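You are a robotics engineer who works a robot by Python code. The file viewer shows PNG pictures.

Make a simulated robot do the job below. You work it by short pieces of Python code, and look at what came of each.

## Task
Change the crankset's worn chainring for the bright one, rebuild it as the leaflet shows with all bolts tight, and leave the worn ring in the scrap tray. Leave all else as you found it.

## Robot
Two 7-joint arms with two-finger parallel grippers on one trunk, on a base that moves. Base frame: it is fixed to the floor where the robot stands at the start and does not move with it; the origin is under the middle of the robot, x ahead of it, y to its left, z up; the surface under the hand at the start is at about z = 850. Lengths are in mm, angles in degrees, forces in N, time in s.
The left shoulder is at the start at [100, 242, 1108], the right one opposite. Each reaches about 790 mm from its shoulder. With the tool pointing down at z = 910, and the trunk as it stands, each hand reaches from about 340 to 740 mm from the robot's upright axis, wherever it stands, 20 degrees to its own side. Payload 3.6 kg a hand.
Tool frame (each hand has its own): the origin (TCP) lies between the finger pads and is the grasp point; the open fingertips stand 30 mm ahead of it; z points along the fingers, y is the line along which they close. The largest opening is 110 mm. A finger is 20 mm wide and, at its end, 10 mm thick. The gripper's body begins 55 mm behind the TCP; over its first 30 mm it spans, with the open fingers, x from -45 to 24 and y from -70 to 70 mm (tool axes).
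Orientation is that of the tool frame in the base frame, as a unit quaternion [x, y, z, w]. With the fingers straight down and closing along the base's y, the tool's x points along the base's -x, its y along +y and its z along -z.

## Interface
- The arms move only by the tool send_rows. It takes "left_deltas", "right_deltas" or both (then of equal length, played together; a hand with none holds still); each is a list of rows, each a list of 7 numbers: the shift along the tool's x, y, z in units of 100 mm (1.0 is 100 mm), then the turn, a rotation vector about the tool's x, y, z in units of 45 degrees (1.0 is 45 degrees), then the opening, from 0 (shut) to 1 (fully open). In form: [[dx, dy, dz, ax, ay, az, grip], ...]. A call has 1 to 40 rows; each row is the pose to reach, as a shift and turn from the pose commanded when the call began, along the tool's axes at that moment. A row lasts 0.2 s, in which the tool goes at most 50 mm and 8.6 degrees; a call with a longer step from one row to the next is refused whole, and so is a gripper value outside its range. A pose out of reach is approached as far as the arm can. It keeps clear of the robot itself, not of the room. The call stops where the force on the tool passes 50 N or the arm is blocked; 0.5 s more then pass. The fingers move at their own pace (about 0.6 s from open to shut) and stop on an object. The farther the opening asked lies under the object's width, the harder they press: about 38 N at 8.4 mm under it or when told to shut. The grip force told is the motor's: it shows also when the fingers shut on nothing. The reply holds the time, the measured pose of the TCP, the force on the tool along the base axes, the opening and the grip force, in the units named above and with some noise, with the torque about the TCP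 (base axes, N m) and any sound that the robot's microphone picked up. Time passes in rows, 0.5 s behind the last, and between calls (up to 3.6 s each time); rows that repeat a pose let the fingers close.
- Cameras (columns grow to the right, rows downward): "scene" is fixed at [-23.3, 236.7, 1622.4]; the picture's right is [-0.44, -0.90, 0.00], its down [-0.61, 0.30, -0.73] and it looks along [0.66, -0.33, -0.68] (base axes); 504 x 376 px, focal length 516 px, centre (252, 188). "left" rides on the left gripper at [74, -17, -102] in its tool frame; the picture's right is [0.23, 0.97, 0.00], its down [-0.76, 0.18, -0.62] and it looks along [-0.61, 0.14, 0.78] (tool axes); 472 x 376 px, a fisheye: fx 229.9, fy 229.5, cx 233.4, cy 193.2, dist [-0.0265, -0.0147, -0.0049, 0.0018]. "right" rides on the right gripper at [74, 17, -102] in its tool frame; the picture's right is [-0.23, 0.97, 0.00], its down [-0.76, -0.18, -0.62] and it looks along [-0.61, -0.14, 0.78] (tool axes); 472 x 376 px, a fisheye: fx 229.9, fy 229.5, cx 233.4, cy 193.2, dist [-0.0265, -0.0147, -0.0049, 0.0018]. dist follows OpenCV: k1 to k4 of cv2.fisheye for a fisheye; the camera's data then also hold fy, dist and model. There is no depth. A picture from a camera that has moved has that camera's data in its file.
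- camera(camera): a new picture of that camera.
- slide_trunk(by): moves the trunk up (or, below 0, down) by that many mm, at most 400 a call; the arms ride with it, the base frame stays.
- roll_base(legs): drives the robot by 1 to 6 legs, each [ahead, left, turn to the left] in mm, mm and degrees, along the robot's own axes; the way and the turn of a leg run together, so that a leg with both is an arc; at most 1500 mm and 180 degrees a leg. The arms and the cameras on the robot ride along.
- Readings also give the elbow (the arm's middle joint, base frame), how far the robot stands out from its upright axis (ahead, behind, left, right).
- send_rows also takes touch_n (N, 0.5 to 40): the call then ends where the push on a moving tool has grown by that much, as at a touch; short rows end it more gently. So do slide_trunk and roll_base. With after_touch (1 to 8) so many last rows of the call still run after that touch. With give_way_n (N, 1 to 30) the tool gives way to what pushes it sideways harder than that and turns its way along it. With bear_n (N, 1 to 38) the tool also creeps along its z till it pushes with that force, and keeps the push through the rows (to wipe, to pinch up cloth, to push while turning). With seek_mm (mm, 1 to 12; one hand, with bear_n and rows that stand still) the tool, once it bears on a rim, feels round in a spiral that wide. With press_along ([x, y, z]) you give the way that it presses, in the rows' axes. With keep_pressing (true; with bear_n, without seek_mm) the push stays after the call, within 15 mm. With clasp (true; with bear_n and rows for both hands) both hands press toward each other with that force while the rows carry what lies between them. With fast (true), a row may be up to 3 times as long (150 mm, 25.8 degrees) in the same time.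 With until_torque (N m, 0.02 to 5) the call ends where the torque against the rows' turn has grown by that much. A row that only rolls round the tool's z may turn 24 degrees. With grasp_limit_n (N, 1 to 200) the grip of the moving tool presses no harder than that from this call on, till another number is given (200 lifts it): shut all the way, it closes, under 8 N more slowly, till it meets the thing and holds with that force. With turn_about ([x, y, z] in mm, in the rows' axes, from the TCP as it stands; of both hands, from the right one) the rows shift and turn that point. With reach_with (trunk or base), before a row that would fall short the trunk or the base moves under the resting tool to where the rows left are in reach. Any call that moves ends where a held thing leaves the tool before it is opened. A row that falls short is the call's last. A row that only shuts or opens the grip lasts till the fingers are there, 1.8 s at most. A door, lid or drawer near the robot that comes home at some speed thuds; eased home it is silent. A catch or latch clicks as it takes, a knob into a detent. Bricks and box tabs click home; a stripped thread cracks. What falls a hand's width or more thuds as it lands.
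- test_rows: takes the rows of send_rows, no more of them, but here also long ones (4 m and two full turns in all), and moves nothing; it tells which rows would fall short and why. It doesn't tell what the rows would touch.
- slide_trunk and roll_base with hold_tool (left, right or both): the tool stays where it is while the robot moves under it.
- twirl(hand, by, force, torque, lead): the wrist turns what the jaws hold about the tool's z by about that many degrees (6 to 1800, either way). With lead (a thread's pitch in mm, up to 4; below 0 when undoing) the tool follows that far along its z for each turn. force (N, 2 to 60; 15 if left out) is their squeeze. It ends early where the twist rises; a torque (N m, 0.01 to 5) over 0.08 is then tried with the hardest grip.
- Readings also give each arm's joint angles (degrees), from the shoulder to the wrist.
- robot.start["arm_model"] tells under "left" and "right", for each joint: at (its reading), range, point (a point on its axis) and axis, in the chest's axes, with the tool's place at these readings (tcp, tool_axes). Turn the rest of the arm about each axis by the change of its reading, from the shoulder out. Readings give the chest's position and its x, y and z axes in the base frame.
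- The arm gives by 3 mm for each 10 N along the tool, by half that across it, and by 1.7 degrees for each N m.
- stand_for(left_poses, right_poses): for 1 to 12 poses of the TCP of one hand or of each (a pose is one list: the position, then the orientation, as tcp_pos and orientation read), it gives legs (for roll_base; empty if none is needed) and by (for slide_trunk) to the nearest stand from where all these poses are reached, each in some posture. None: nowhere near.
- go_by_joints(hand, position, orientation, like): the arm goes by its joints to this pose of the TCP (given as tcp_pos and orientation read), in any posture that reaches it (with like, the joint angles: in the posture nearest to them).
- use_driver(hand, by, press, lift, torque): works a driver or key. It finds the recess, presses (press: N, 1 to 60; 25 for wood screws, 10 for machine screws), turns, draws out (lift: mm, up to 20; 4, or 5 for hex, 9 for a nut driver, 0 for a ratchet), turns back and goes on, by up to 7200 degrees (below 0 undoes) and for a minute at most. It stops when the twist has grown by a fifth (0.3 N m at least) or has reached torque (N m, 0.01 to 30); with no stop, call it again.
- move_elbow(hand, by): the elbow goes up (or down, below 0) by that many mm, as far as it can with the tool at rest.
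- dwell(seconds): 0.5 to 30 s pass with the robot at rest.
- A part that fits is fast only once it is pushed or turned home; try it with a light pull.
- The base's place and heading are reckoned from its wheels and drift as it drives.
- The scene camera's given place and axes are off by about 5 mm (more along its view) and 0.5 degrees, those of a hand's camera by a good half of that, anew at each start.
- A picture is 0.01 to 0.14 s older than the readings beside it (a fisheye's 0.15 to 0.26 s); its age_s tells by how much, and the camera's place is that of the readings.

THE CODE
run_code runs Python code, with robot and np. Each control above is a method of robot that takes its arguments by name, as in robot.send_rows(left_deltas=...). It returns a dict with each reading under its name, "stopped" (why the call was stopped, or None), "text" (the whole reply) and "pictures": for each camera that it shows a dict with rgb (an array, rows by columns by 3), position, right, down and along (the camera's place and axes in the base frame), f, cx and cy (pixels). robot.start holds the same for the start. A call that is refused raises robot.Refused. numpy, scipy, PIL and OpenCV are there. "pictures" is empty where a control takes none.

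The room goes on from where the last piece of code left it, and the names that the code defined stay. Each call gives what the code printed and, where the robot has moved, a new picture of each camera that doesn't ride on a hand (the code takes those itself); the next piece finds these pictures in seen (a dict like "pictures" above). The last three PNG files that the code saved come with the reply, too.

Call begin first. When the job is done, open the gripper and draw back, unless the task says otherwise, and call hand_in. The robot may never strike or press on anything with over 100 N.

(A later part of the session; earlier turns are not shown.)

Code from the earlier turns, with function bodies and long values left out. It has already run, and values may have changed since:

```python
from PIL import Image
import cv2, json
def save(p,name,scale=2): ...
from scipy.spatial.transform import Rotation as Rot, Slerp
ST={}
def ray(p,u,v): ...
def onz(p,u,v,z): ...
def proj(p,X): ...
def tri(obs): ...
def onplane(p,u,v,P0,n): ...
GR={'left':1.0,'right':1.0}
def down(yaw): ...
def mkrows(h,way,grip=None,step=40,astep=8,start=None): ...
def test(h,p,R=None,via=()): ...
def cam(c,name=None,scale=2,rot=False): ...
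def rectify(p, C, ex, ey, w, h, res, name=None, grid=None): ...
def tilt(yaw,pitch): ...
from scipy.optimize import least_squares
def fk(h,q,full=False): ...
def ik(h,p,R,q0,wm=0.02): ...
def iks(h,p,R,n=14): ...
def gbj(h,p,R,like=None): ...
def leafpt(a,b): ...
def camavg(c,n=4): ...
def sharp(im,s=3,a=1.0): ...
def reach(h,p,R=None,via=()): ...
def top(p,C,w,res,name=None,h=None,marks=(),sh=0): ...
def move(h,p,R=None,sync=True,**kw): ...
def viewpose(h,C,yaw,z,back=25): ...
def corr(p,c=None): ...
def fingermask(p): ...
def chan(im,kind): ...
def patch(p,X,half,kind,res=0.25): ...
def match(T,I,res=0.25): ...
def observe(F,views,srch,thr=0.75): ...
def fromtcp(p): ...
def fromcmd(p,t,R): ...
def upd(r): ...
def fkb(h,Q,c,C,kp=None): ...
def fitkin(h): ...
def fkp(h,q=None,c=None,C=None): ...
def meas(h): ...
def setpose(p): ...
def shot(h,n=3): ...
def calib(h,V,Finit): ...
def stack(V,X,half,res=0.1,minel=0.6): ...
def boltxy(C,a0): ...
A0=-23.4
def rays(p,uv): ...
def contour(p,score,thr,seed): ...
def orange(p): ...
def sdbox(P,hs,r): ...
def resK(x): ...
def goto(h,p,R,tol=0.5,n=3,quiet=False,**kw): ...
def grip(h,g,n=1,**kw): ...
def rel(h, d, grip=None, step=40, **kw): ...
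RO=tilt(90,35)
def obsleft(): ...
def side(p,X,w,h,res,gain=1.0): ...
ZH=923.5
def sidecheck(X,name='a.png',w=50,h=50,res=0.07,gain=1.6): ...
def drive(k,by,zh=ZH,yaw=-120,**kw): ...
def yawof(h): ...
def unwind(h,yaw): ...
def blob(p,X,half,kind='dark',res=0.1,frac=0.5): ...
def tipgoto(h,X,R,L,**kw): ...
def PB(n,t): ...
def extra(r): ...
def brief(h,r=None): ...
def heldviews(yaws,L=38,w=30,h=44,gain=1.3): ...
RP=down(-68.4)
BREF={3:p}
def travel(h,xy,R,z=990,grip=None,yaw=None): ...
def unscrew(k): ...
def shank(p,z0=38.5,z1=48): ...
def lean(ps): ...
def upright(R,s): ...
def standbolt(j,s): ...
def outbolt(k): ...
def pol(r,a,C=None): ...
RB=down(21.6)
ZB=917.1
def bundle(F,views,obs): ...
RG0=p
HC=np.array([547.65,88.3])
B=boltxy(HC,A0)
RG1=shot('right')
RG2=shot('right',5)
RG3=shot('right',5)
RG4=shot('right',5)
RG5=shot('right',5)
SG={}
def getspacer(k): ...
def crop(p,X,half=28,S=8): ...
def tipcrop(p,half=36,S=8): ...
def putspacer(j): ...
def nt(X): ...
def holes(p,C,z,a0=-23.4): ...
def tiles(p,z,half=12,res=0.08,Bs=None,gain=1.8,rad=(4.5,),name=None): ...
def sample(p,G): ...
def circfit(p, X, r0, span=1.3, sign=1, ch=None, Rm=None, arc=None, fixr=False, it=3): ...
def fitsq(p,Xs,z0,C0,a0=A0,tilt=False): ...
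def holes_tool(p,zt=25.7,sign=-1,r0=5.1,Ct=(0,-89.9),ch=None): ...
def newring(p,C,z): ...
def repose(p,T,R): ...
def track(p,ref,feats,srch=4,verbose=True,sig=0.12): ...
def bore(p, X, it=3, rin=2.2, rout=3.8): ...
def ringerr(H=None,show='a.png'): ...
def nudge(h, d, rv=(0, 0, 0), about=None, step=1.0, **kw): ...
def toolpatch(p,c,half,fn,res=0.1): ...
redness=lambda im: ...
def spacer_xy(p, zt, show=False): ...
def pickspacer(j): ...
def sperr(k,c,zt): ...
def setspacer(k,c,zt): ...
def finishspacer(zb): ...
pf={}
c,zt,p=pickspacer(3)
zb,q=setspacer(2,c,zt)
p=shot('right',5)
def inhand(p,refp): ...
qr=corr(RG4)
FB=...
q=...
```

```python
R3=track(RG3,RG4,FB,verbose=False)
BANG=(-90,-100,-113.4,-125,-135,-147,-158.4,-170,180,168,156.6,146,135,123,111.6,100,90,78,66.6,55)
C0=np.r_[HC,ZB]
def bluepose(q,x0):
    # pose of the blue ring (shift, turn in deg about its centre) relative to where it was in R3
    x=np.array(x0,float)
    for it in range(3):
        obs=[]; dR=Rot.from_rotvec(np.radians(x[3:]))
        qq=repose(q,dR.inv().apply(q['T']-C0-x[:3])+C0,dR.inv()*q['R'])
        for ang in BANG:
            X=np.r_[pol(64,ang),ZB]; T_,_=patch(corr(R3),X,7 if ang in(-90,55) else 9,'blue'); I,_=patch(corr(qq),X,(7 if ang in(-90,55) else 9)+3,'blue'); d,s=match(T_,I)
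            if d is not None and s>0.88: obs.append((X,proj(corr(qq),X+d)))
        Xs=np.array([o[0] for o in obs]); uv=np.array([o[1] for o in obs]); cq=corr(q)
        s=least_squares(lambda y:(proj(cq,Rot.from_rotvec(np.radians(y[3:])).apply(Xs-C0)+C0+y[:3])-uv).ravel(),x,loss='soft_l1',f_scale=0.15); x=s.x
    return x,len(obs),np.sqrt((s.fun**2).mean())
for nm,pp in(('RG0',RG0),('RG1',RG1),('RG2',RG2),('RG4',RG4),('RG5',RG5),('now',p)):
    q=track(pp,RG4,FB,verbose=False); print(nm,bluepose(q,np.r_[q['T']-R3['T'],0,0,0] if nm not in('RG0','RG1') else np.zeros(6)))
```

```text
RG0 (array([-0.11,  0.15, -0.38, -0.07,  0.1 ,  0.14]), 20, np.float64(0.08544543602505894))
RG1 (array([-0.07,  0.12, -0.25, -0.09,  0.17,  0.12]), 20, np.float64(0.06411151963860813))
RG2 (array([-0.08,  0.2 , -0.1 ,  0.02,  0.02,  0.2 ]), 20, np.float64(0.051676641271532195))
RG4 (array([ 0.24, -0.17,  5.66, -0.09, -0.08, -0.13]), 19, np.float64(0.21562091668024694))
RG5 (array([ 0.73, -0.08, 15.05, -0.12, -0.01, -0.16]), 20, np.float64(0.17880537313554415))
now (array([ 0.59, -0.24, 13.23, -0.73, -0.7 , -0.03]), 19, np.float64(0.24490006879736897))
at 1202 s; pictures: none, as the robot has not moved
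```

```python
XT=np.array([-0.05,0.12,0,-0.05,0.1,0.12]); xb=np.array([0.59,-0.24,13.23,-0.73,-0.7,-0.03]); Tb=meas('right')[0]
def blueerr(dzguess):
    global xb
    p=shot('right',4); q=track(p,RG4,FB,verbose=False); g=np.r_[XT[:2],dzguess,XT[3:]]
    xb,n,e=bluepose(q,g); print('   blue',xb-XT,n,round(e,2)); return xb-XT,q
d=xb-XT
nudge('right',[-d[0],-d[1],-7],rv=-d[3:],about=C0+xb[:3],step=1.5)
d,q=blueerr(6.2)
for i in range(5):
    if np.linalg.norm(d[:2])<0.3 and abs(d[5])<0.15 and d[2]<5.5 and np.abs(d[3:5]).max()<0.35: break
    dz=4.5-d[2]
    nudge('right',[-d[0],-d[1],dz],rv=-d[3:],about=C0+xb[:3],touch_n=3); d,q=blueerr(4.5)
save(q,'a.png',2.5)
```

```text
right pos [572.3  26.  949.9] z [-0.015, 0.011] yaw 22.0 F [0.5, 1.0, -0.8] T [-0.01, 0.0, 0.0] gap 16.9 gf 37.9 stop: None
   blue [-0.14  0.51  6.73 -0.3   0.47 -0.08] 19 0.23
right pos [572.7  25.5 948.6] z [-0.01, 0.018] yaw 21.9 F [0.0, -0.1, -0.3] T [0.02, 0.0, 0.01] gap 16.9 gf 38.0 stop: None
   blue [-0.3   0.35  5.59  0.07  0.25 -0.1 ] 19 0.23
right pos [572.4  25.2 946.9] z [0.001, 0.02] yaw 22.5 F [0.9, 0.1, 0.2] T [-0.02, 0.02, -0.02] gap 16.9 gf 37.9 stop: None
   blue [-0.03 -0.53  3.99  0.28 -0.46  0.42] 20 0.25
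right pos [572.8  26.  946.9] z [-0.004, 0.011] yaw 21.9 F [-0.5, -0.1, -0.6] T [-0.02, -0.06, 0.01] gap 16.9 gf 38.2 stop: None
   blue [-0.61  0.1   4.39 -0.11  0.27 -0.11] 19 0.23
right pos [572.4  25.9 947. ] z [-0.002, 0.016] yaw 21.9 F [-0.7, 0.4, -0.6] T [-0.04, -0.04, -0.03] gap 16.9 gf 37.9 stop: None
   blue [ 0.15  0.31  4.47  0.1  -0.32 -0.12] 19 0.25
right pos [572.6  25.5 947.4] z [-0.013, 0.011] yaw 21.9 F [-0.6, -0.9, -0.1] T [-0.02, -0.04, 0.0] gap 16.9 gf 37.7 stop: None
   blue [ 0.65 -0.1   4.17 -0.26  0.38 -0.11] 19 0.27
at 1210 s; pictures: scene, a.png
```

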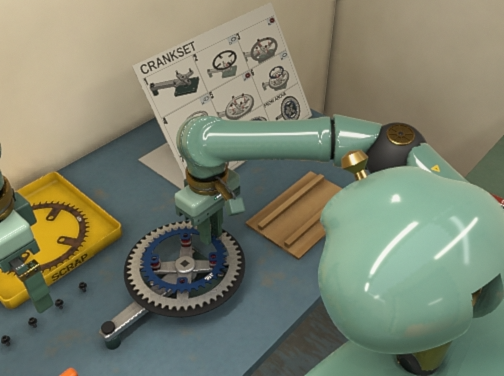

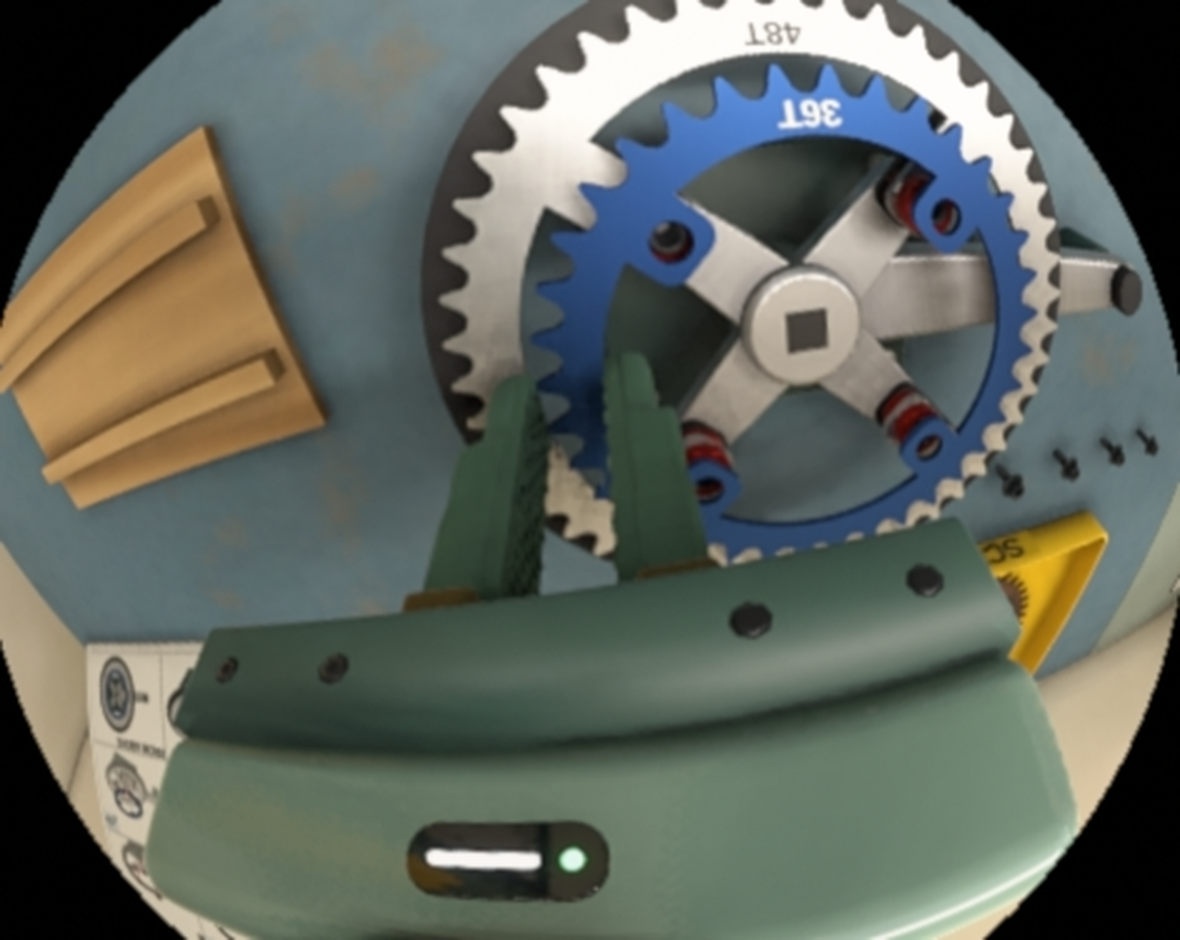

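```python
nudge('right',[-0.3,0.05,-1.0],touch_n=3); d,q=blueerr(3.2)
if np.linalg.norm(d[:2])>0.45:
    nudge('right',[-0.4*d[0],-0.4*d[1],0],touch_n=3); d,q=blueerr(3.2)
r=rel('right',[0,0,-(d[2]+0.8)],step=0.4,touch_n=3.5,hold=1)
d,q=blueerr(0.5); save(q,'a.png',2.5)
Image.fromarray(np.vstack([tiles(R3,ZB,11,0.07,gain=1.6,rad=()),tiles(q,ZB,11,0.07,gain=1.6,rad=())])).save('b.png')
```

```text
right pos [572.8  25.  947. ] z [-0.011, 0.012] yaw 21.9 F [0.5, 0.2, -0.7] T [-0.02, -0.04, -0.01] gap 16.9 gf 37.9 stop: None
   blue [-0.19 -0.32  3.47 -0.26  0.29 -0.14] 19 0.24
right pos [573.1  25.1 942.8] z [-0.011, 0.013] yaw 21.9 F [0.1, -0.9, 0.2] T [-0.03, -0.04, 0.0] gap 16.9 gf 38.1 stop: None
   blue [ 0.27 -0.05 -0.54 -0.08  0.34 -0.04] 20 0.17
at 1214 s; pictures: scene, a.png, b.png
```

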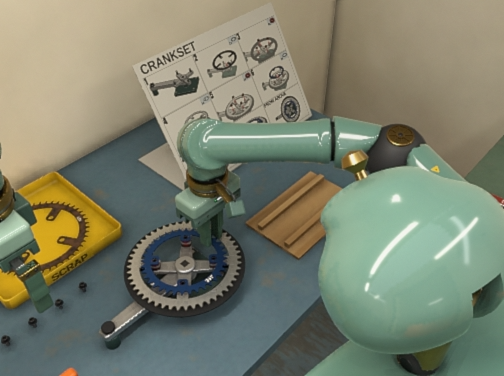

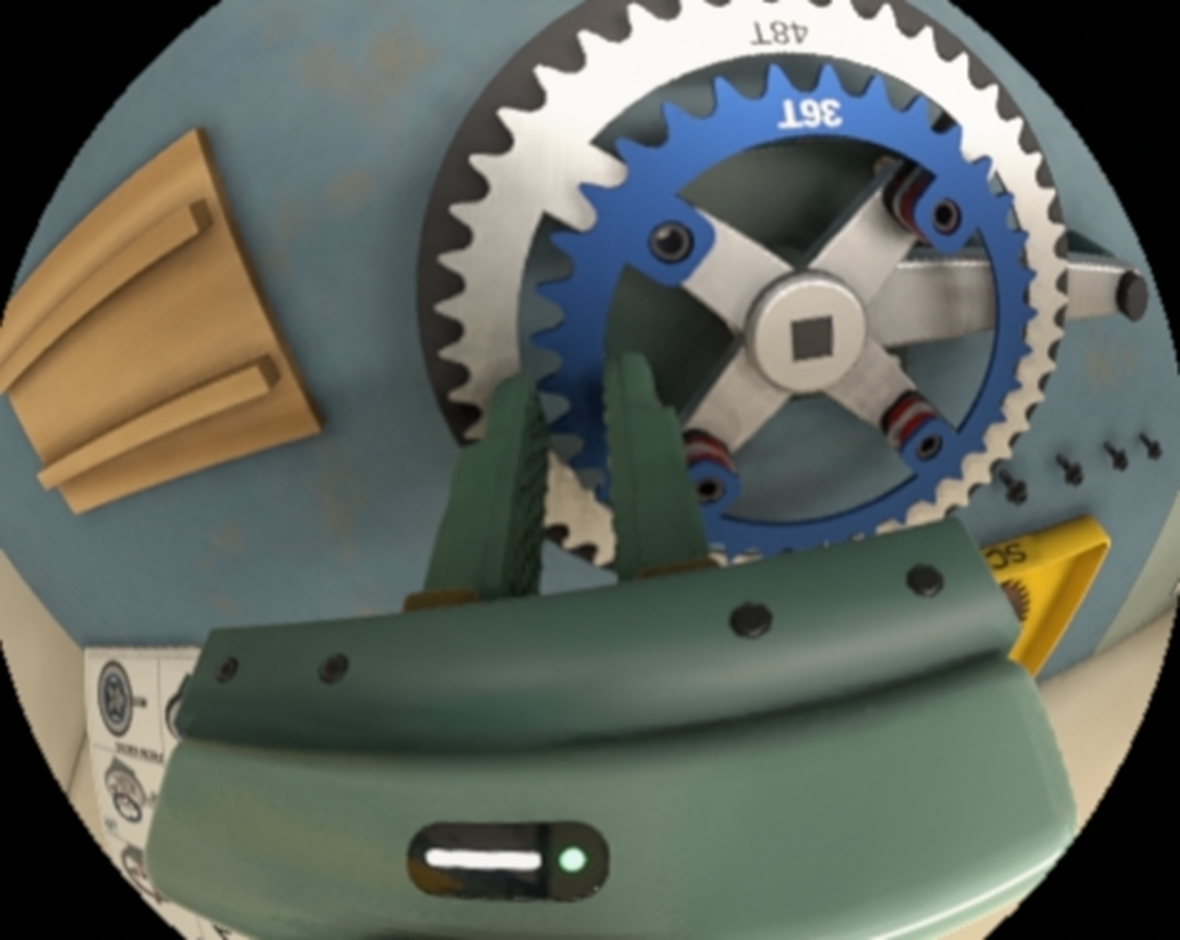

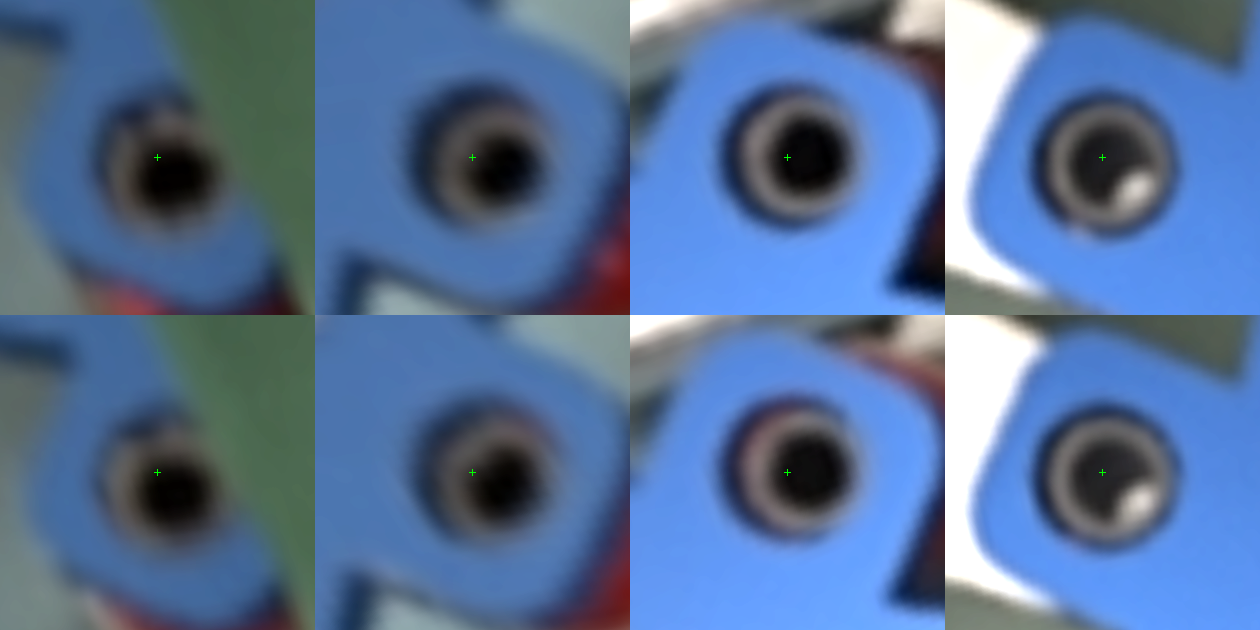

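```python
grip('right',0.27,3)
rel('right',[0,0,14],step=3,touch_n=4)
d,q=blueerr(0); save(q,'a.png',2.5)
move('right',[572,25,1000],RB,quiet=True)
move('right',[540,-60,1020],down(70),quiet=True,grip=1.0)
move('right',[535,-125,990],RO,quiet=True); brief('right')
# the standing bolts, from the pictures taken as they were let go
def boltxy_in(p,zf):
    # flange outline (far side and flanks) at world height zf
    T,R=p['T'],p['R']; X=T+R.apply([0,0,T[2]-zf]); Rm=down(np.degrees(np.arctan2(-R.as_matrix()[0,1],R.as_matrix()[1,1]))).as_matrix()
    return circfit(p,X,6.8,2.0,1,Rm=Rm,arc=np.r_[np.arange(25,111,7.),np.arange(250,336,7.)])
for j in range(4):
    p=BREF[j]; X,r_,e=boltxy_in(p,866.8); print(j,p['T'],X,round(r_,2),round(e,2),p['R'].inv().apply(X-p['T']))
Image.fromarray(np.hstack([tipcrop(BREF[j],18) for j in range(4)])).save('b.png')
```

```text
right pos [573.1  25.3 942.7] z [-0.012, 0.013] yaw 21.9 F [0.0, -0.2, 0.4] T [0.02, 0.01, 0.03] gap 30.0 gf 0.2 stop: None
right pos [573.   24.9 956.5] z [-0.012, 0.013] yaw 22.0 F [-0.8, -0.6, -0.2] T [-0.02, -0.02, 0.03] gap 30.0 gf 0.0 stop: None
   blue [-0.01  0.01 -0.6  -0.27  0.17 -0.03] 20 0.18
right pos [ 535.8 -124.6  989.4] z [0.001, 0.578] yaw 89.9 F [-0.3, -0.1, -0.1] T [0.01, 0.03, 0.0] gap 110.3 gf 0.0 stop: None
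0 [611.08 262.1  899.15] [610.91 264.21 866.81] 7.29 0.15 [ 1.27  0.37 32.38]
1 [592.17 309.72 898.32] [592.13 309.21 866.8 ] 7.28 0.08 [-0.36  0.28 31.51]
2 [574.42 356.1  899.55] [573.38 356.22 866.81] 7.27 0.13 [ 0.83 -0.42 32.75]
3 [557.36 401.06 899.7 ] [557.56 401.76 866.8 ] 7.21 0.09 [ 0.56  0.54 32.9 ]
at 1222 s; pictures: scene, a.png, b.png
```

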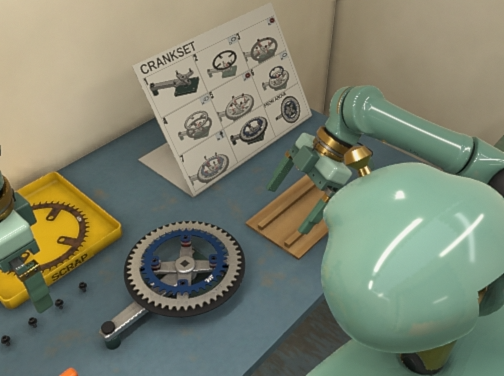

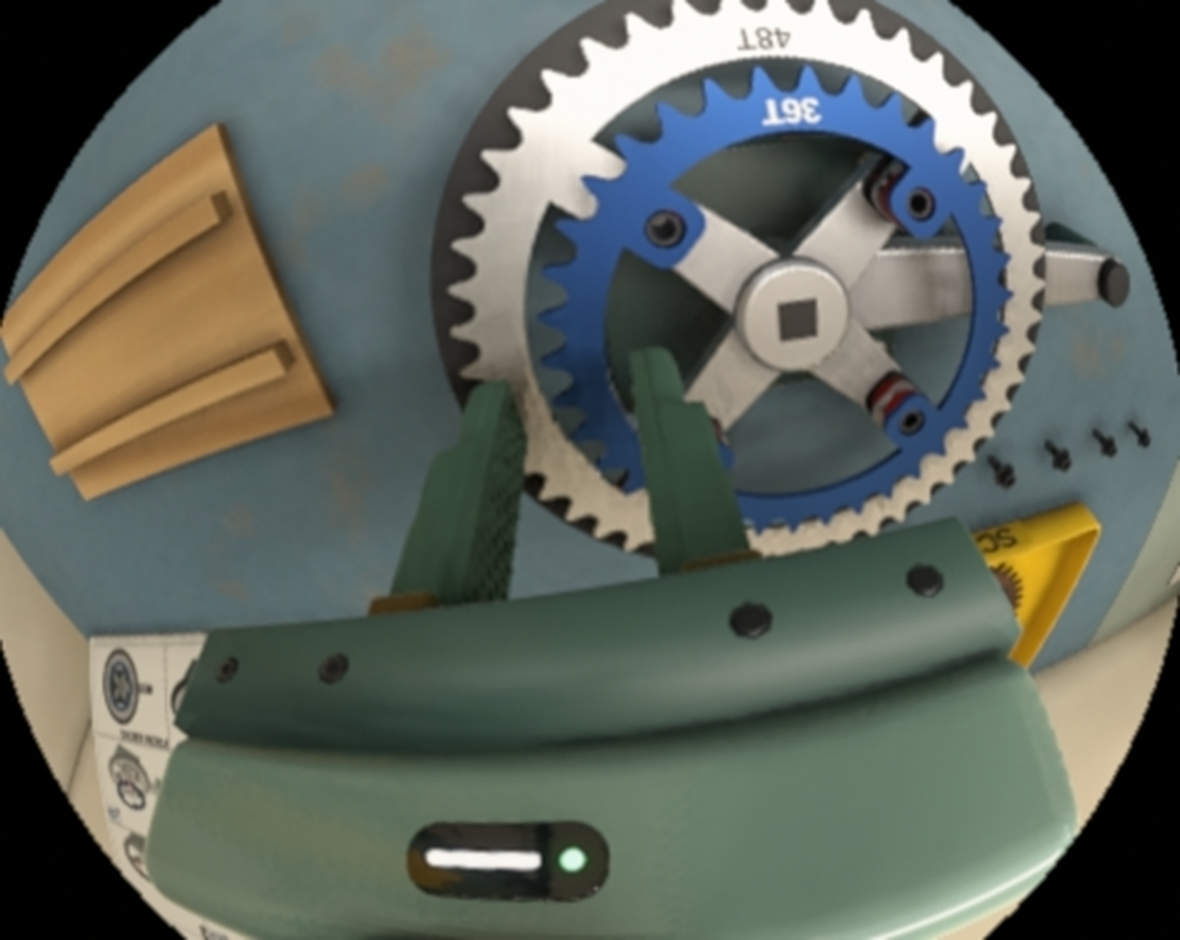

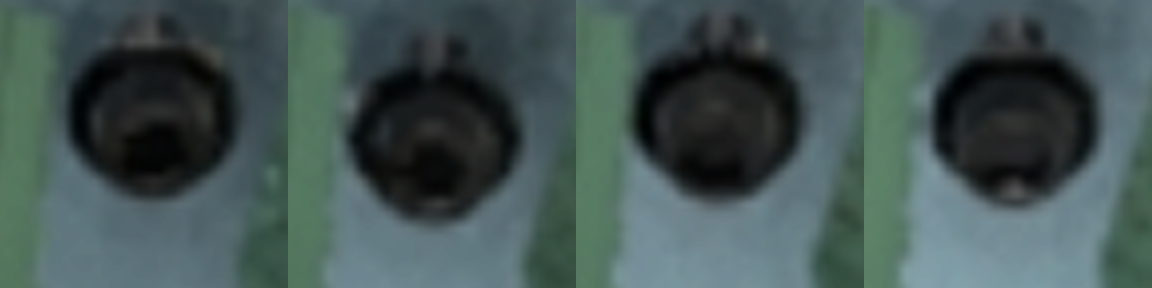

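```python
BW={j:boltxy_in(BREF[j],866.8)[0] for j in range(4)}
YB=0.4
def pickbolt(j):
    X=BW[j].copy()
    travel('left',X[:2],RP,z=975,grip=0.21,yaw=-68)
    goto('left',[*X[:2],909],RP,step=20,tol=0.8,n=2,quiet=True)
    def see():
        p=shot('left',3); T,R=p['T'],p['R']; Rm=RP.as_matrix()
        Xf,r_,e=circfit(p,X,7.2,2.0,1,Rm=Rm,arc=np.r_[np.arange(25,111,7.),np.arange(250,336,7.)])
        l=R.inv().apply(Xf-T)-[0.3,YB,0]; print('   bolt in tool',l,round(r_,2),round(e,2)); assert 6.5<r_<7.9
        return l,R,T,p
    l,R,T,p=see(); d=R.apply([l[0],l[1],0])
    rel('left',[0.8*d[0],0.8*d[1],899.3-T[2]],step=2,touch_n=3,quiet=True)
    for i in range(4):
        l,R,T,p=see()
        if abs(l[1])<0.4 and abs(l[0])<0.7 and abs(T[2]-899.3)<0.8: break
        d=R.apply([l[0],l[1],0]); rel('left',[0.55*d[0],0.55*d[1],0.6*(899.3-T[2])],quiet=True)
    grip('left',0.0,2,grasp_limit_n=4)
    grip('left',0.0,2,grasp_limit_n=200)
    zg=meas('left')[0][2]; assert 7<ST['left_finger_gap']<10
    rel('left',[0,0,12],step=3,quiet=True)
    return zg-850.1
def checkbolt(xy=(530,75)):
    travel('left',xy,down(-90),z=1003)
    im,ps=heldviews([-180,-90,0]); Image.fromarray(im).save('a.png'); return lean(ps)
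Lb=pickbolt(0); print('tip length',Lb)
s,t=checkbolt()
```

```text
bolt in tool [-0.75 -0.47 42.18] 7.36 0.09
   bolt in tool [ 0.22 -0.44 32.1 ] 7.39 0.17
   bolt in tool [-0.61 -0.44 33.15] 7.41 0.1
   bolt in tool [-0.48  0.33 32.57] 7.29 0.11
left pos [611.1 263.6 899.5] z [0.002, -0.001] yaw -68.5 F [-0.9, -0.1, 1.7] T [0.0, 0.01, -0.02] gap 8.7 gf 19.2 stop: None
left pos [611.  262.5 899.5] z [0.003, -0.0] yaw -68.6 F [0.2, -0.3, 2.0] T [0.02, -0.03, -0.02] gap 8.7 gf 38.1 stop: None
tip length 49.36565205911188
ex in tool [ 1.    0.04 -0.  ]
ex in tool [-0.04  1.    0.  ]
ex in tool [-1.   -0.04  0.  ]
lean deg [-0.36 -1.8   0.18] offset [-0.65  0.02  1.  ]
at 1247 s; pictures: scene, a.png
```

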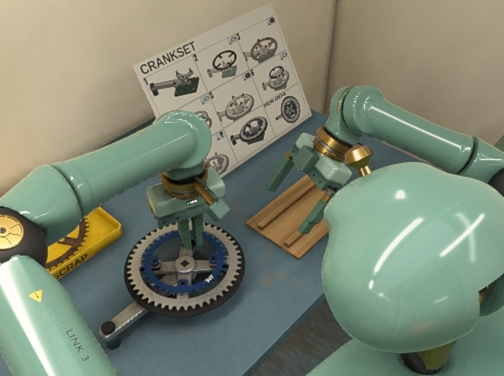

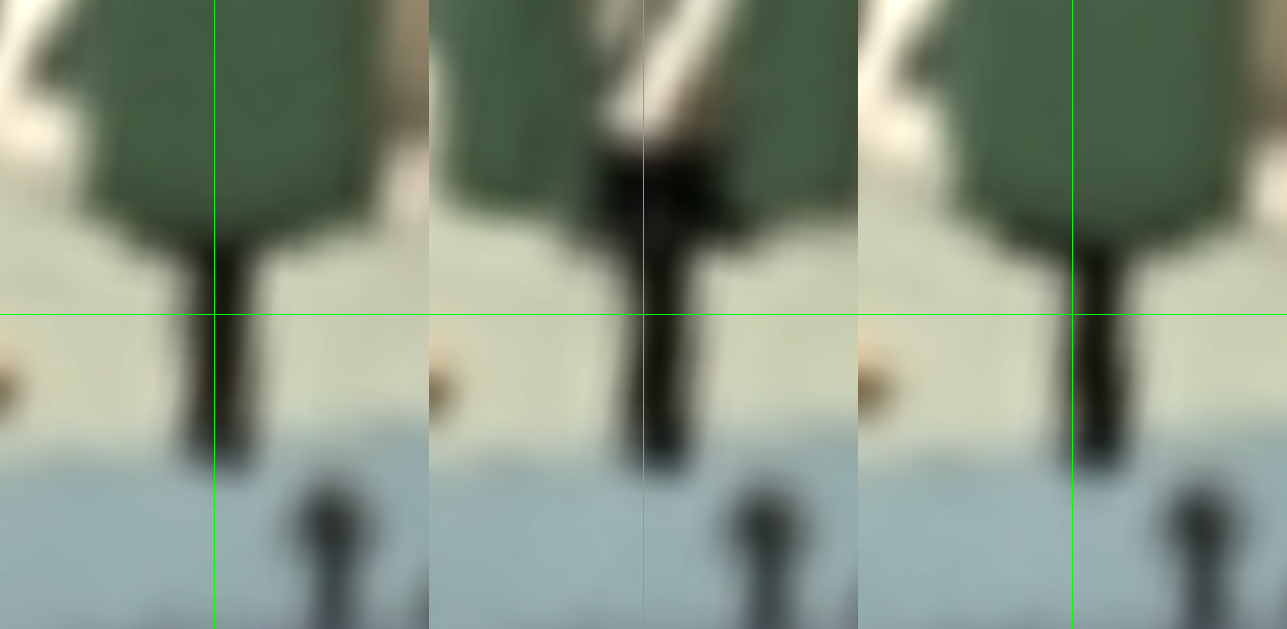

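```python
ZP=916.6
def bluefeats(p):
    out=[(np.r_[HC,905.3],11,'g')]
    for a in np.arange(0,360,22.5):
        X=np.r_[pol(66,a),ZB-0.8]
        if fingerok(p,X,12): out.append((X,9,'blue'))
    return out
def fingerok(p,X,half):
    uv=proj(corr(p),X+np.array([[a,b,0] for a in(-half,0,half) for b in(-half,0,half)]))
    m=np.ones((376,472),np.uint8); cv2.fillPoly(m,[np.array([(0,376),(0,200),(88,198),(170,210),(195,150),(208,135),(265,145),(285,175),(300,232),(472,245),(472,376)],np.int32)],0)
    yy,xx=np.mgrid[:376,:472]; m[np.hypot(xx-233.4,yy-193.2)>222]=0; m[:2]=0
    u=np.round(uv).astype(int)
    return ((u[:,0]>=0)&(u[:,0]<472)&(u[:,1]>=0)&(u[:,1]<376)).all() and m[u[:,1],u[:,0]].all()
def hoverbolt(k,Lb,t,yaw):
    R=down(yaw); off=R.apply([t[0],t[1],0])
    travel('left',B[k],R,z=990,yaw=yaw)
    goto('left',[B[k][0]-off[0],B[k][1]-off[1],ZP+15+Lb],R,step=10,tol=0.8,n=2,quiet=True)
    p=shot('left',5)
    Xh,r_,e=circfit(p,[*B[k],ZB],5.1,1.6,1,ch=[-0.6,-0.4,1]); Xb,rb=bore(p,[Xh[0],Xh[1],ZP])
    print('hole',Xh[:2]-B[k],round(r_,2),round(e,2),'bore',Xb[:2]-B[k],round(rb,2))
    im=tiles(p,ZP,12,0.05,Bs=[Xh],gain=2.0,rad=(5.1,2.8))
    Image.fromarray(np.hstack([im,tipcrop(p,30)])).save('a.png')
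    return p,Xh,Xb
HB,Xh,Xb=hoverbolt(3,Lb,t,-23.4)
```

```text
hole [-1.22  0.47] 4.98 0.11 bore [-0.82  0.05] 2.61
at 1250 s; pictures: scene, a.png
```

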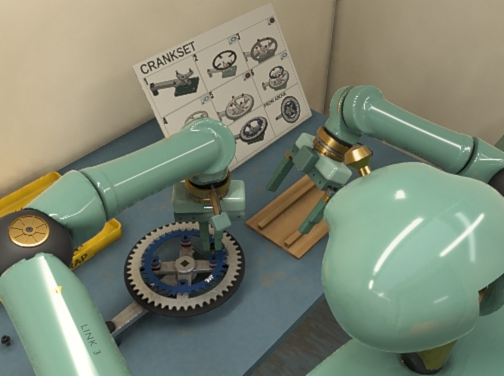

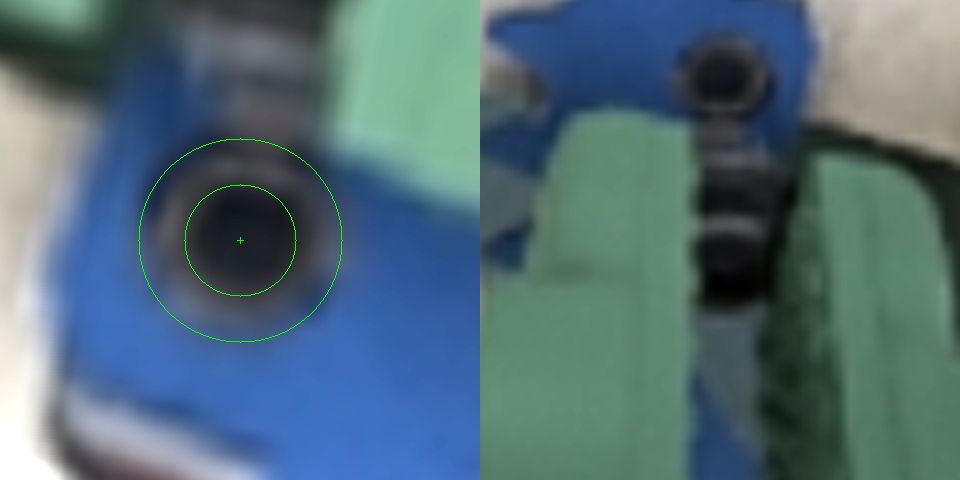

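```python
def insertbolt(HB,Xt,Lb,s,t,n=4):
    tipl=np.r_[t+s*5+[0.45,0.4],Lb]; fe=bluefeats(HB)
    def err(p):
        q=p if p is HB else track(p,HB,fe,verbose=False,sig=0.15)
        X=q['T']+q['R'].apply(tipl); e=X-Xt; print('   tip err',e); return e,q
    e,q=err(HB)
    rel('left',[-e[0],-e[1],2.5-e[2]],step=3,quiet=True,touch_n=3)
    for i in range(n):
        e,q=err(shot('left',3))
        if np.linalg.norm(e[:2])<0.35 and e[2]<4: break
        rel('left',[-0.55*e[0],-0.55*e[1],0.6*(2.0-e[2])],quiet=True,touch_n=3)
    r=rel('left',[0,0,-e[2]-14],step=0.5,touch_n=3)
    e,q=err(shot('left',3)); return e,q,err
Xt=np.r_[(Xh[:2]+Xb[:2])/2,ZP]
e,q,errf=insertbolt(HB,Xt,Lb,s,t)
p,im=sidecheck(np.r_[B[3],ZH],'a.png')
```

```text
tip err [-0.66  0.01 14.94]
   tip err [-0.54  0.4   2.26]
   tip err [-0.53  0.39  2.3 ]
   tip err [ 0.09 -0.53  1.88]
   tip err [ 0.12 -0.51  1.92]
left pos [526.1  40.4 953.1] z [0.002, 0.001] yaw -23.4 F [-0.5, -1.5, -1.9] T [0.0, -0.03, -0.01] gap 8.6 gf 37.9 stop: touch in row 32 
   tip err [ -0.03  -0.22 -11.81]
at 1263 s; pictures: scene, a.png
```

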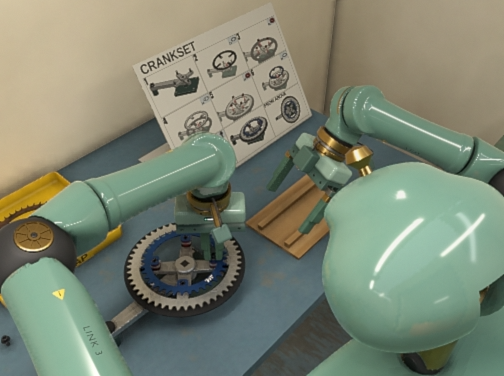

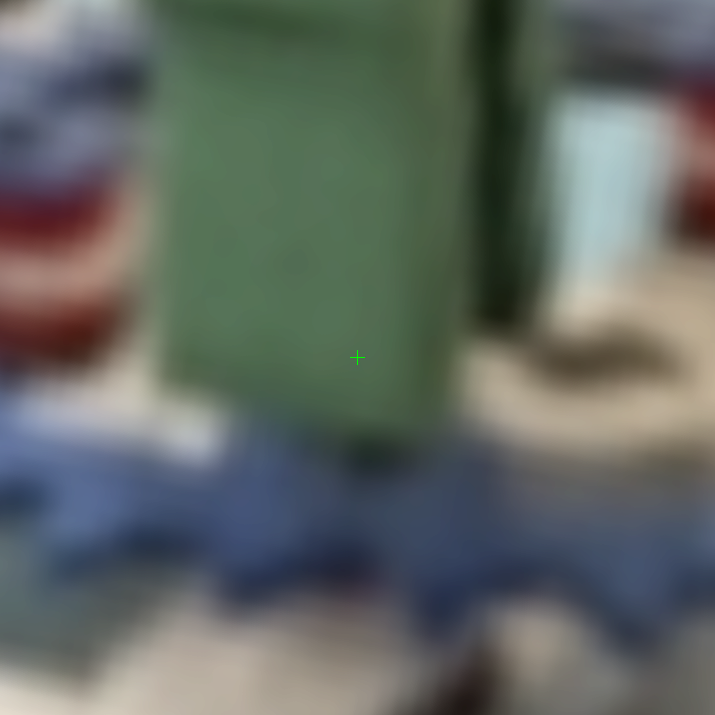

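```python
def runin(k,by=1800):
    grip('left',0.17,2)
    y=yawof('left')
    goto('left',[*B[k],954.0],down(y),tol=0.7,n=2)
    r=upd(robot.twirl(hand='left',by=by,force=15,lead=0.8)); brief('left',r); extra(r); GR['left']=0.17
    return r
B=boltxy([547.4,88.2],A0)
r=runin(3)
rel('left',[0,0,22],step=6,quiet=True)
p,im=sidecheck(np.r_[B[3],ZH],'a.png')
p=shot('left'); save(p,'b.png',2)
```

```text
left pos [526.4  40.3 952.8] z [-0.001, 0.002] yaw -23.5 F [0.7, -0.6, -0.6] T [0.01, 0.02, 0.01] gap 18.5 gf 0.1 stop: None
left pos [526.9  40.1 954. ] z [0.005, -0.004] yaw -23.4 F [0.1, 0.6, -0.3] T [0.04, 0.01, 0.03] gap 18.5 gf 0.0 stop: None
left pos [526.6  39.9 951.6] z [0.002, -0.001] yaw -179.3 F [0.1, 0.4, -0.7] T [-0.01, 0.02, 0.0] gap 15.9 gf 0.1 stop: None
   | fingers rolled: 1089.0 | strokes: 8
at 1333 s; pictures: scene, a.png, b.png
```

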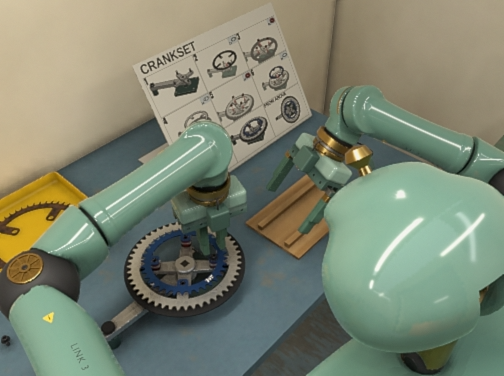

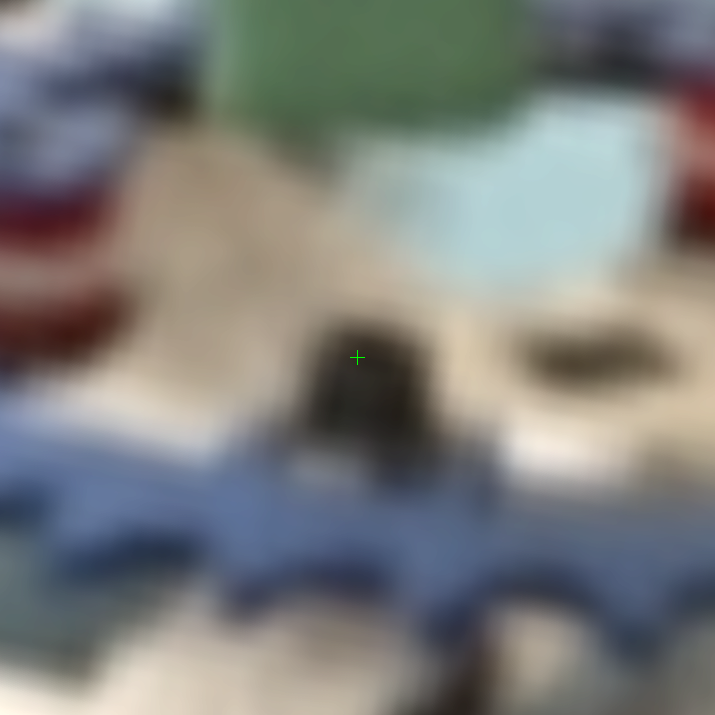

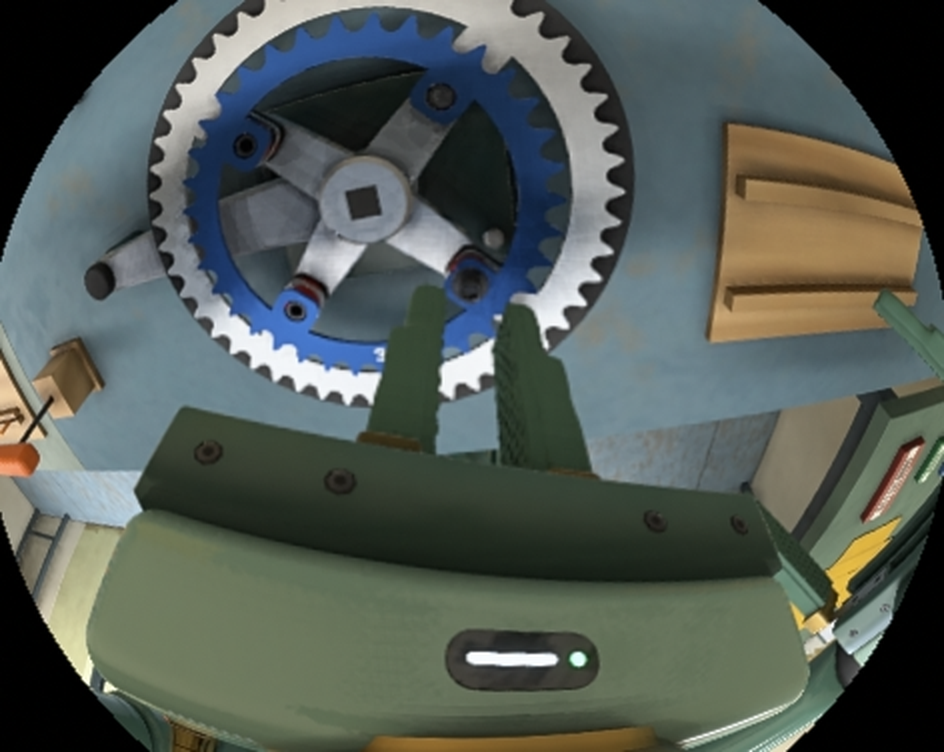

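```python
print([ (k,v) for k,v in r.items() if not k.startswith(('left_','right_','chest','text','pictures'))])
goto('left',[*B[3],951.0],down(-100),step=5,tol=0.7,n=2,touch_n=4)
r=upd(robot.twirl(hand='left',by=720,force=15,lead=0.8)); brief('left',r); extra(r); GR['left']=0.17
rel('left',[0,0,22],step=6,quiet=True)
p,im2=sidecheck(np.r_[B[3],ZH],None); Image.fromarray(np.hstack([im,im2])).save('a.png')
```

```text
[('stopped', None), ('clock', 1331.2), ('trunk travel left (down, up)', [-228.0, 536.0]), ('robot x, y, heading', [-2.0, -2.8, 0.2]), ('stands out', [627.0, 270.0, 365.0, 507.0]), ('fingers rolled', 1089.0), ('strokes', 8)]
left pos [526.3  40.7 951.3] z [-0.001, -0.003] yaw -100.2 F [-0.1, -0.6, 0.4] T [0.03, -0.01, 0.02] gap 18.9 gf 0.1 stop: None
left pos [526.9  38.5 952.3] z [0.008, 0.004] yaw -283.0 F [0.9, -0.3, 0.2] T [0.0, 0.02, 0.0] gap 16.1 gf 0.0 stop: None
   | fingers rolled: 720.0 | strokes: 10
at 1405 s; pictures: scene, a.png
```

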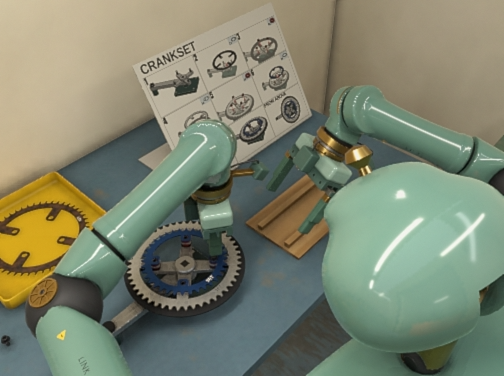

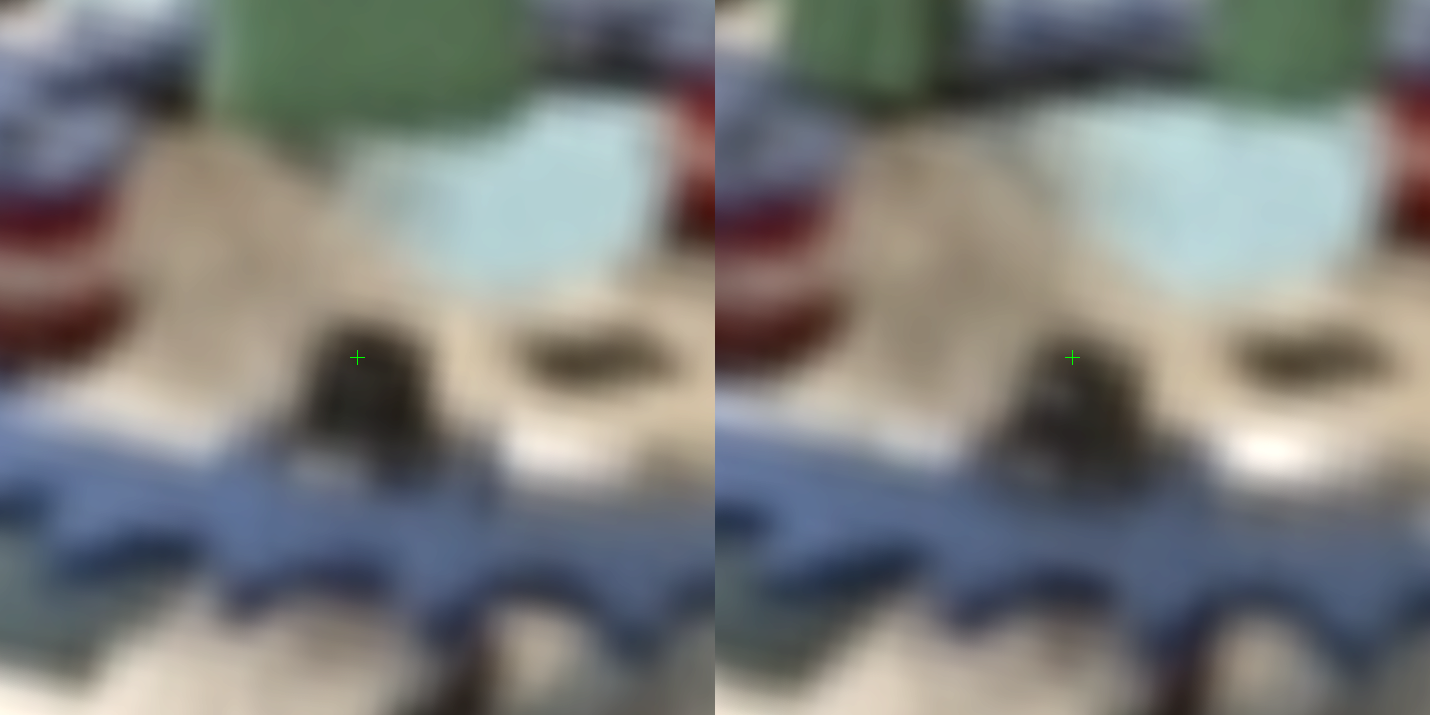

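```python
def dobolt(j,k,yaw):
    unwind('left',-68)
    Lb=pickbolt(j); print('tip length',Lb)
    s,t=checkbolt()
    assert np.degrees(np.abs(s)).max()<4.5
    HB,Xh,Xb=hoverbolt(k,Lb,t,yaw)
    assert np.linalg.norm(Xh[:2]-Xb[:2])<1.0
    Xt=np.r_[(Xh[:2]+Xb[:2])/2,ZP]
    e,q,errf=insertbolt(HB,Xt,Lb,s,t)
    return e,q,errf
move('left',[527,40,990],down(-200),quiet=True)
e,q,errf=dobolt(2,1,-23.4)
```

```text
bolt in tool [ 0.03 -0.33 42.72] 7.14 0.08
   bolt in tool [ 0.53 -0.48 31.68] 7.38 0.1
   bolt in tool [-0.33 -0.39 32.35] 7.38 0.11
left pos [573.8 357.6 899.8] z [-0.005, 0.0] yaw -68.2 F [-1.1, -0.7, 2.5] T [-0.01, 0.04, 0.01] gap 8.1 gf 13.5 stop: None
left pos [573.8 357.7 899.8] z [-0.005, 0.0] yaw -68.2 F [-0.7, -0.3, 2.1] T [-0.01, 0.01, 0.01] gap 8.0 gf 14.3 stop: None
tip length 49.69928612649835
ex in tool [1.   0.05 0.  ]
ex in tool [-0.04  1.   -0.  ]
ex in tool [-1.   -0.05 -0.  ]
lean deg [-0.37 -0.93  0.33] offset [-0.39 -0.15  1.33]
hole [ 0.04 -0.96] 5.09 0.11 bore [-0.38 -0.36] 2.56
   tip err [-0.11  0.39 14.45]
   tip err [ 1.17 -0.89  2.33]
   tip err [-0.01  0.03  1.65]
left pos [568.  136.9 967.5] z [-0.001, -0.0] yaw -23.7 F [0.9, 0.3, 0.3] T [0.01, -0.01, 0.05] gap 8.0 gf 13.0 stop: touch in row 5 (
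   tip err [0.85 1.57 0.78]
at 1442 s; pictures: scene, a.png
```

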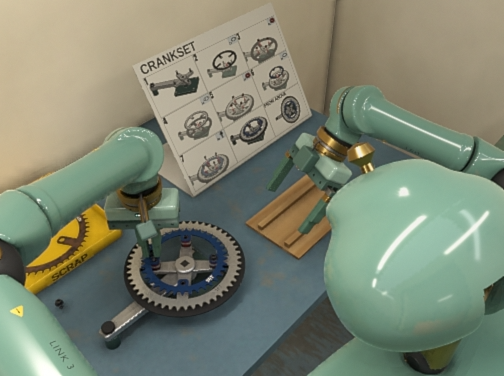

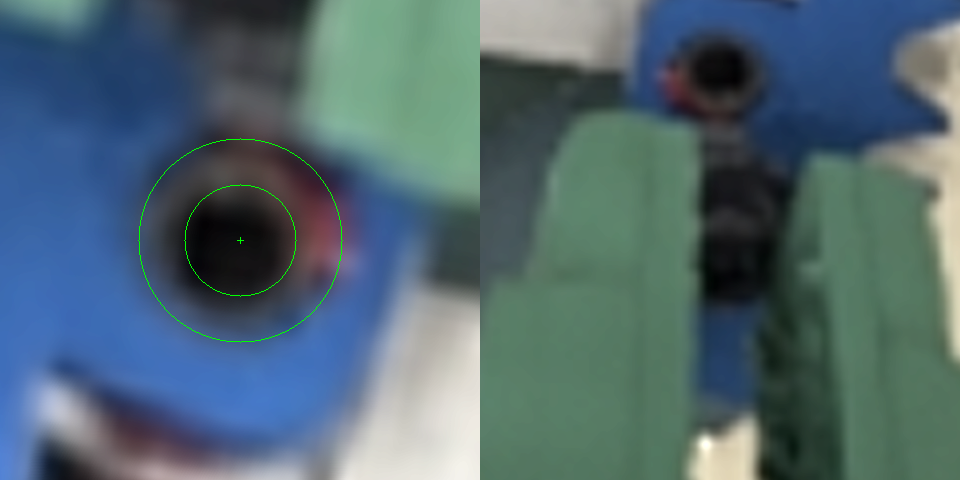

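```python
def retry(errf,bias=np.zeros(2),n=6):
    for i in range(n):
        e,q=errf(shot('left',3)); e=e-np.r_[bias,0]
        if e[2]<-9: return e
        if e[2]>-1.0 and np.linalg.norm(e[:2])>0.45:
            rel('left',[-0.6*e[0],-0.6*e[1],max(0.7*(1.6-e[2]),0)],quiet=True); continue
        r=rel('left',[0,0,-e[2]-14],step=0.5,touch_n=3)
    e,q=errf(shot('left',3)); return e
e=retry(errf,np.array([-0.15,0.2]),8); print(e)
```

```text
tip err [0.87 1.55 0.78]
   tip err [0.14 1.03 1.23]
   tip err [-0.   -0.18  1.58]
left pos [567.4 135.5 954.9] z [-0.001, 0.002] yaw -23.7 F [0.7, 2.9, 0.6] T [0.05, 0.0, -0.07] gap 8.1 gf 12.6 stop: touch in row 29 
   tip err [ -0.43   0.21 -11.31]
[ -0.28   0.01 -11.31]
at 1451 s; pictures: scene
```

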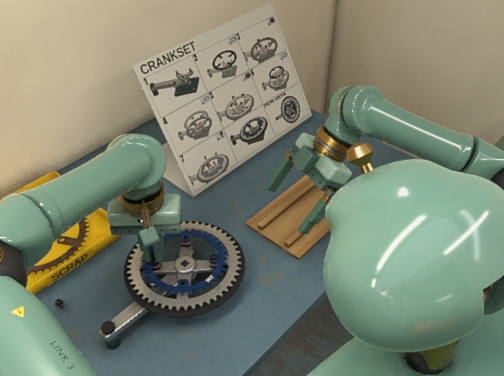

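```python
def height(k):
    rel('left',[0,0,12],step=6,quiet=True); grip('left',0.0,2,grasp_limit_n=10)
    y=yawof('left'); goto('left',[*B[k],961],down(y),tol=1,n=1,quiet=True,step=5)
    r=rel('left',[0,0,-10],step=0.6,touch_n=2.5,quiet=True); z=meas('left')[0][2]-30.5
    rel('left',[0,0,15],step=8,quiet=True); print('bolt',k,'head top %.1f'%z); return z
r=runin(1)
z=height(1)
p,im=sidecheck(np.r_[B[1],ZH],'a.png')
```

```text
left pos [566.8 134.5 955.1] z [-0.002, 0.002] yaw -23.7 F [0.0, -0.1, -0.4] T [0.01, 0.02, 0.03] gap 19.0 gf 0.0 stop: None
left pos [568.6 136.1 953.7] z [0.004, -0.004] yaw -23.7 F [-0.2, -0.6, -1.2] T [0.04, -0.01, 0.02] gap 19.0 gf 0.1 stop: None
left pos [567.8 136.2 952.8] z [0.012, 0.003] yaw -179.6 F [-0.2, -0.8, -0.5] T [-0.01, 0.01, -0.01] gap 15.3 gf 0.2 stop: it turns too hard, or the strokes slip, at about 0.10 N m
   | fingers rolled: 1194.0 | strokes: 10 | stopped: it turns too hard, or the strokes slip, at about 0.10 N m
left pos [567.4 135.  965.4] z [0.016, -0.0] yaw -179.6 F [0.4, 0.5, 0.4] T [-0.01, -0.01, 0.01] gap 0.1 gf 30.0 stop: None
left pos [568.6 135.4 955.3] z [0.001, -0.004] yaw -179.7 F [0.3, 0.5, 0.7] T [0.0, 0.0, -0.03] gap 0.1 gf 29.6 stop: touch in row 14 
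bolt 1 head top 924.8
at 1540 s; pictures: scene, a.png
```

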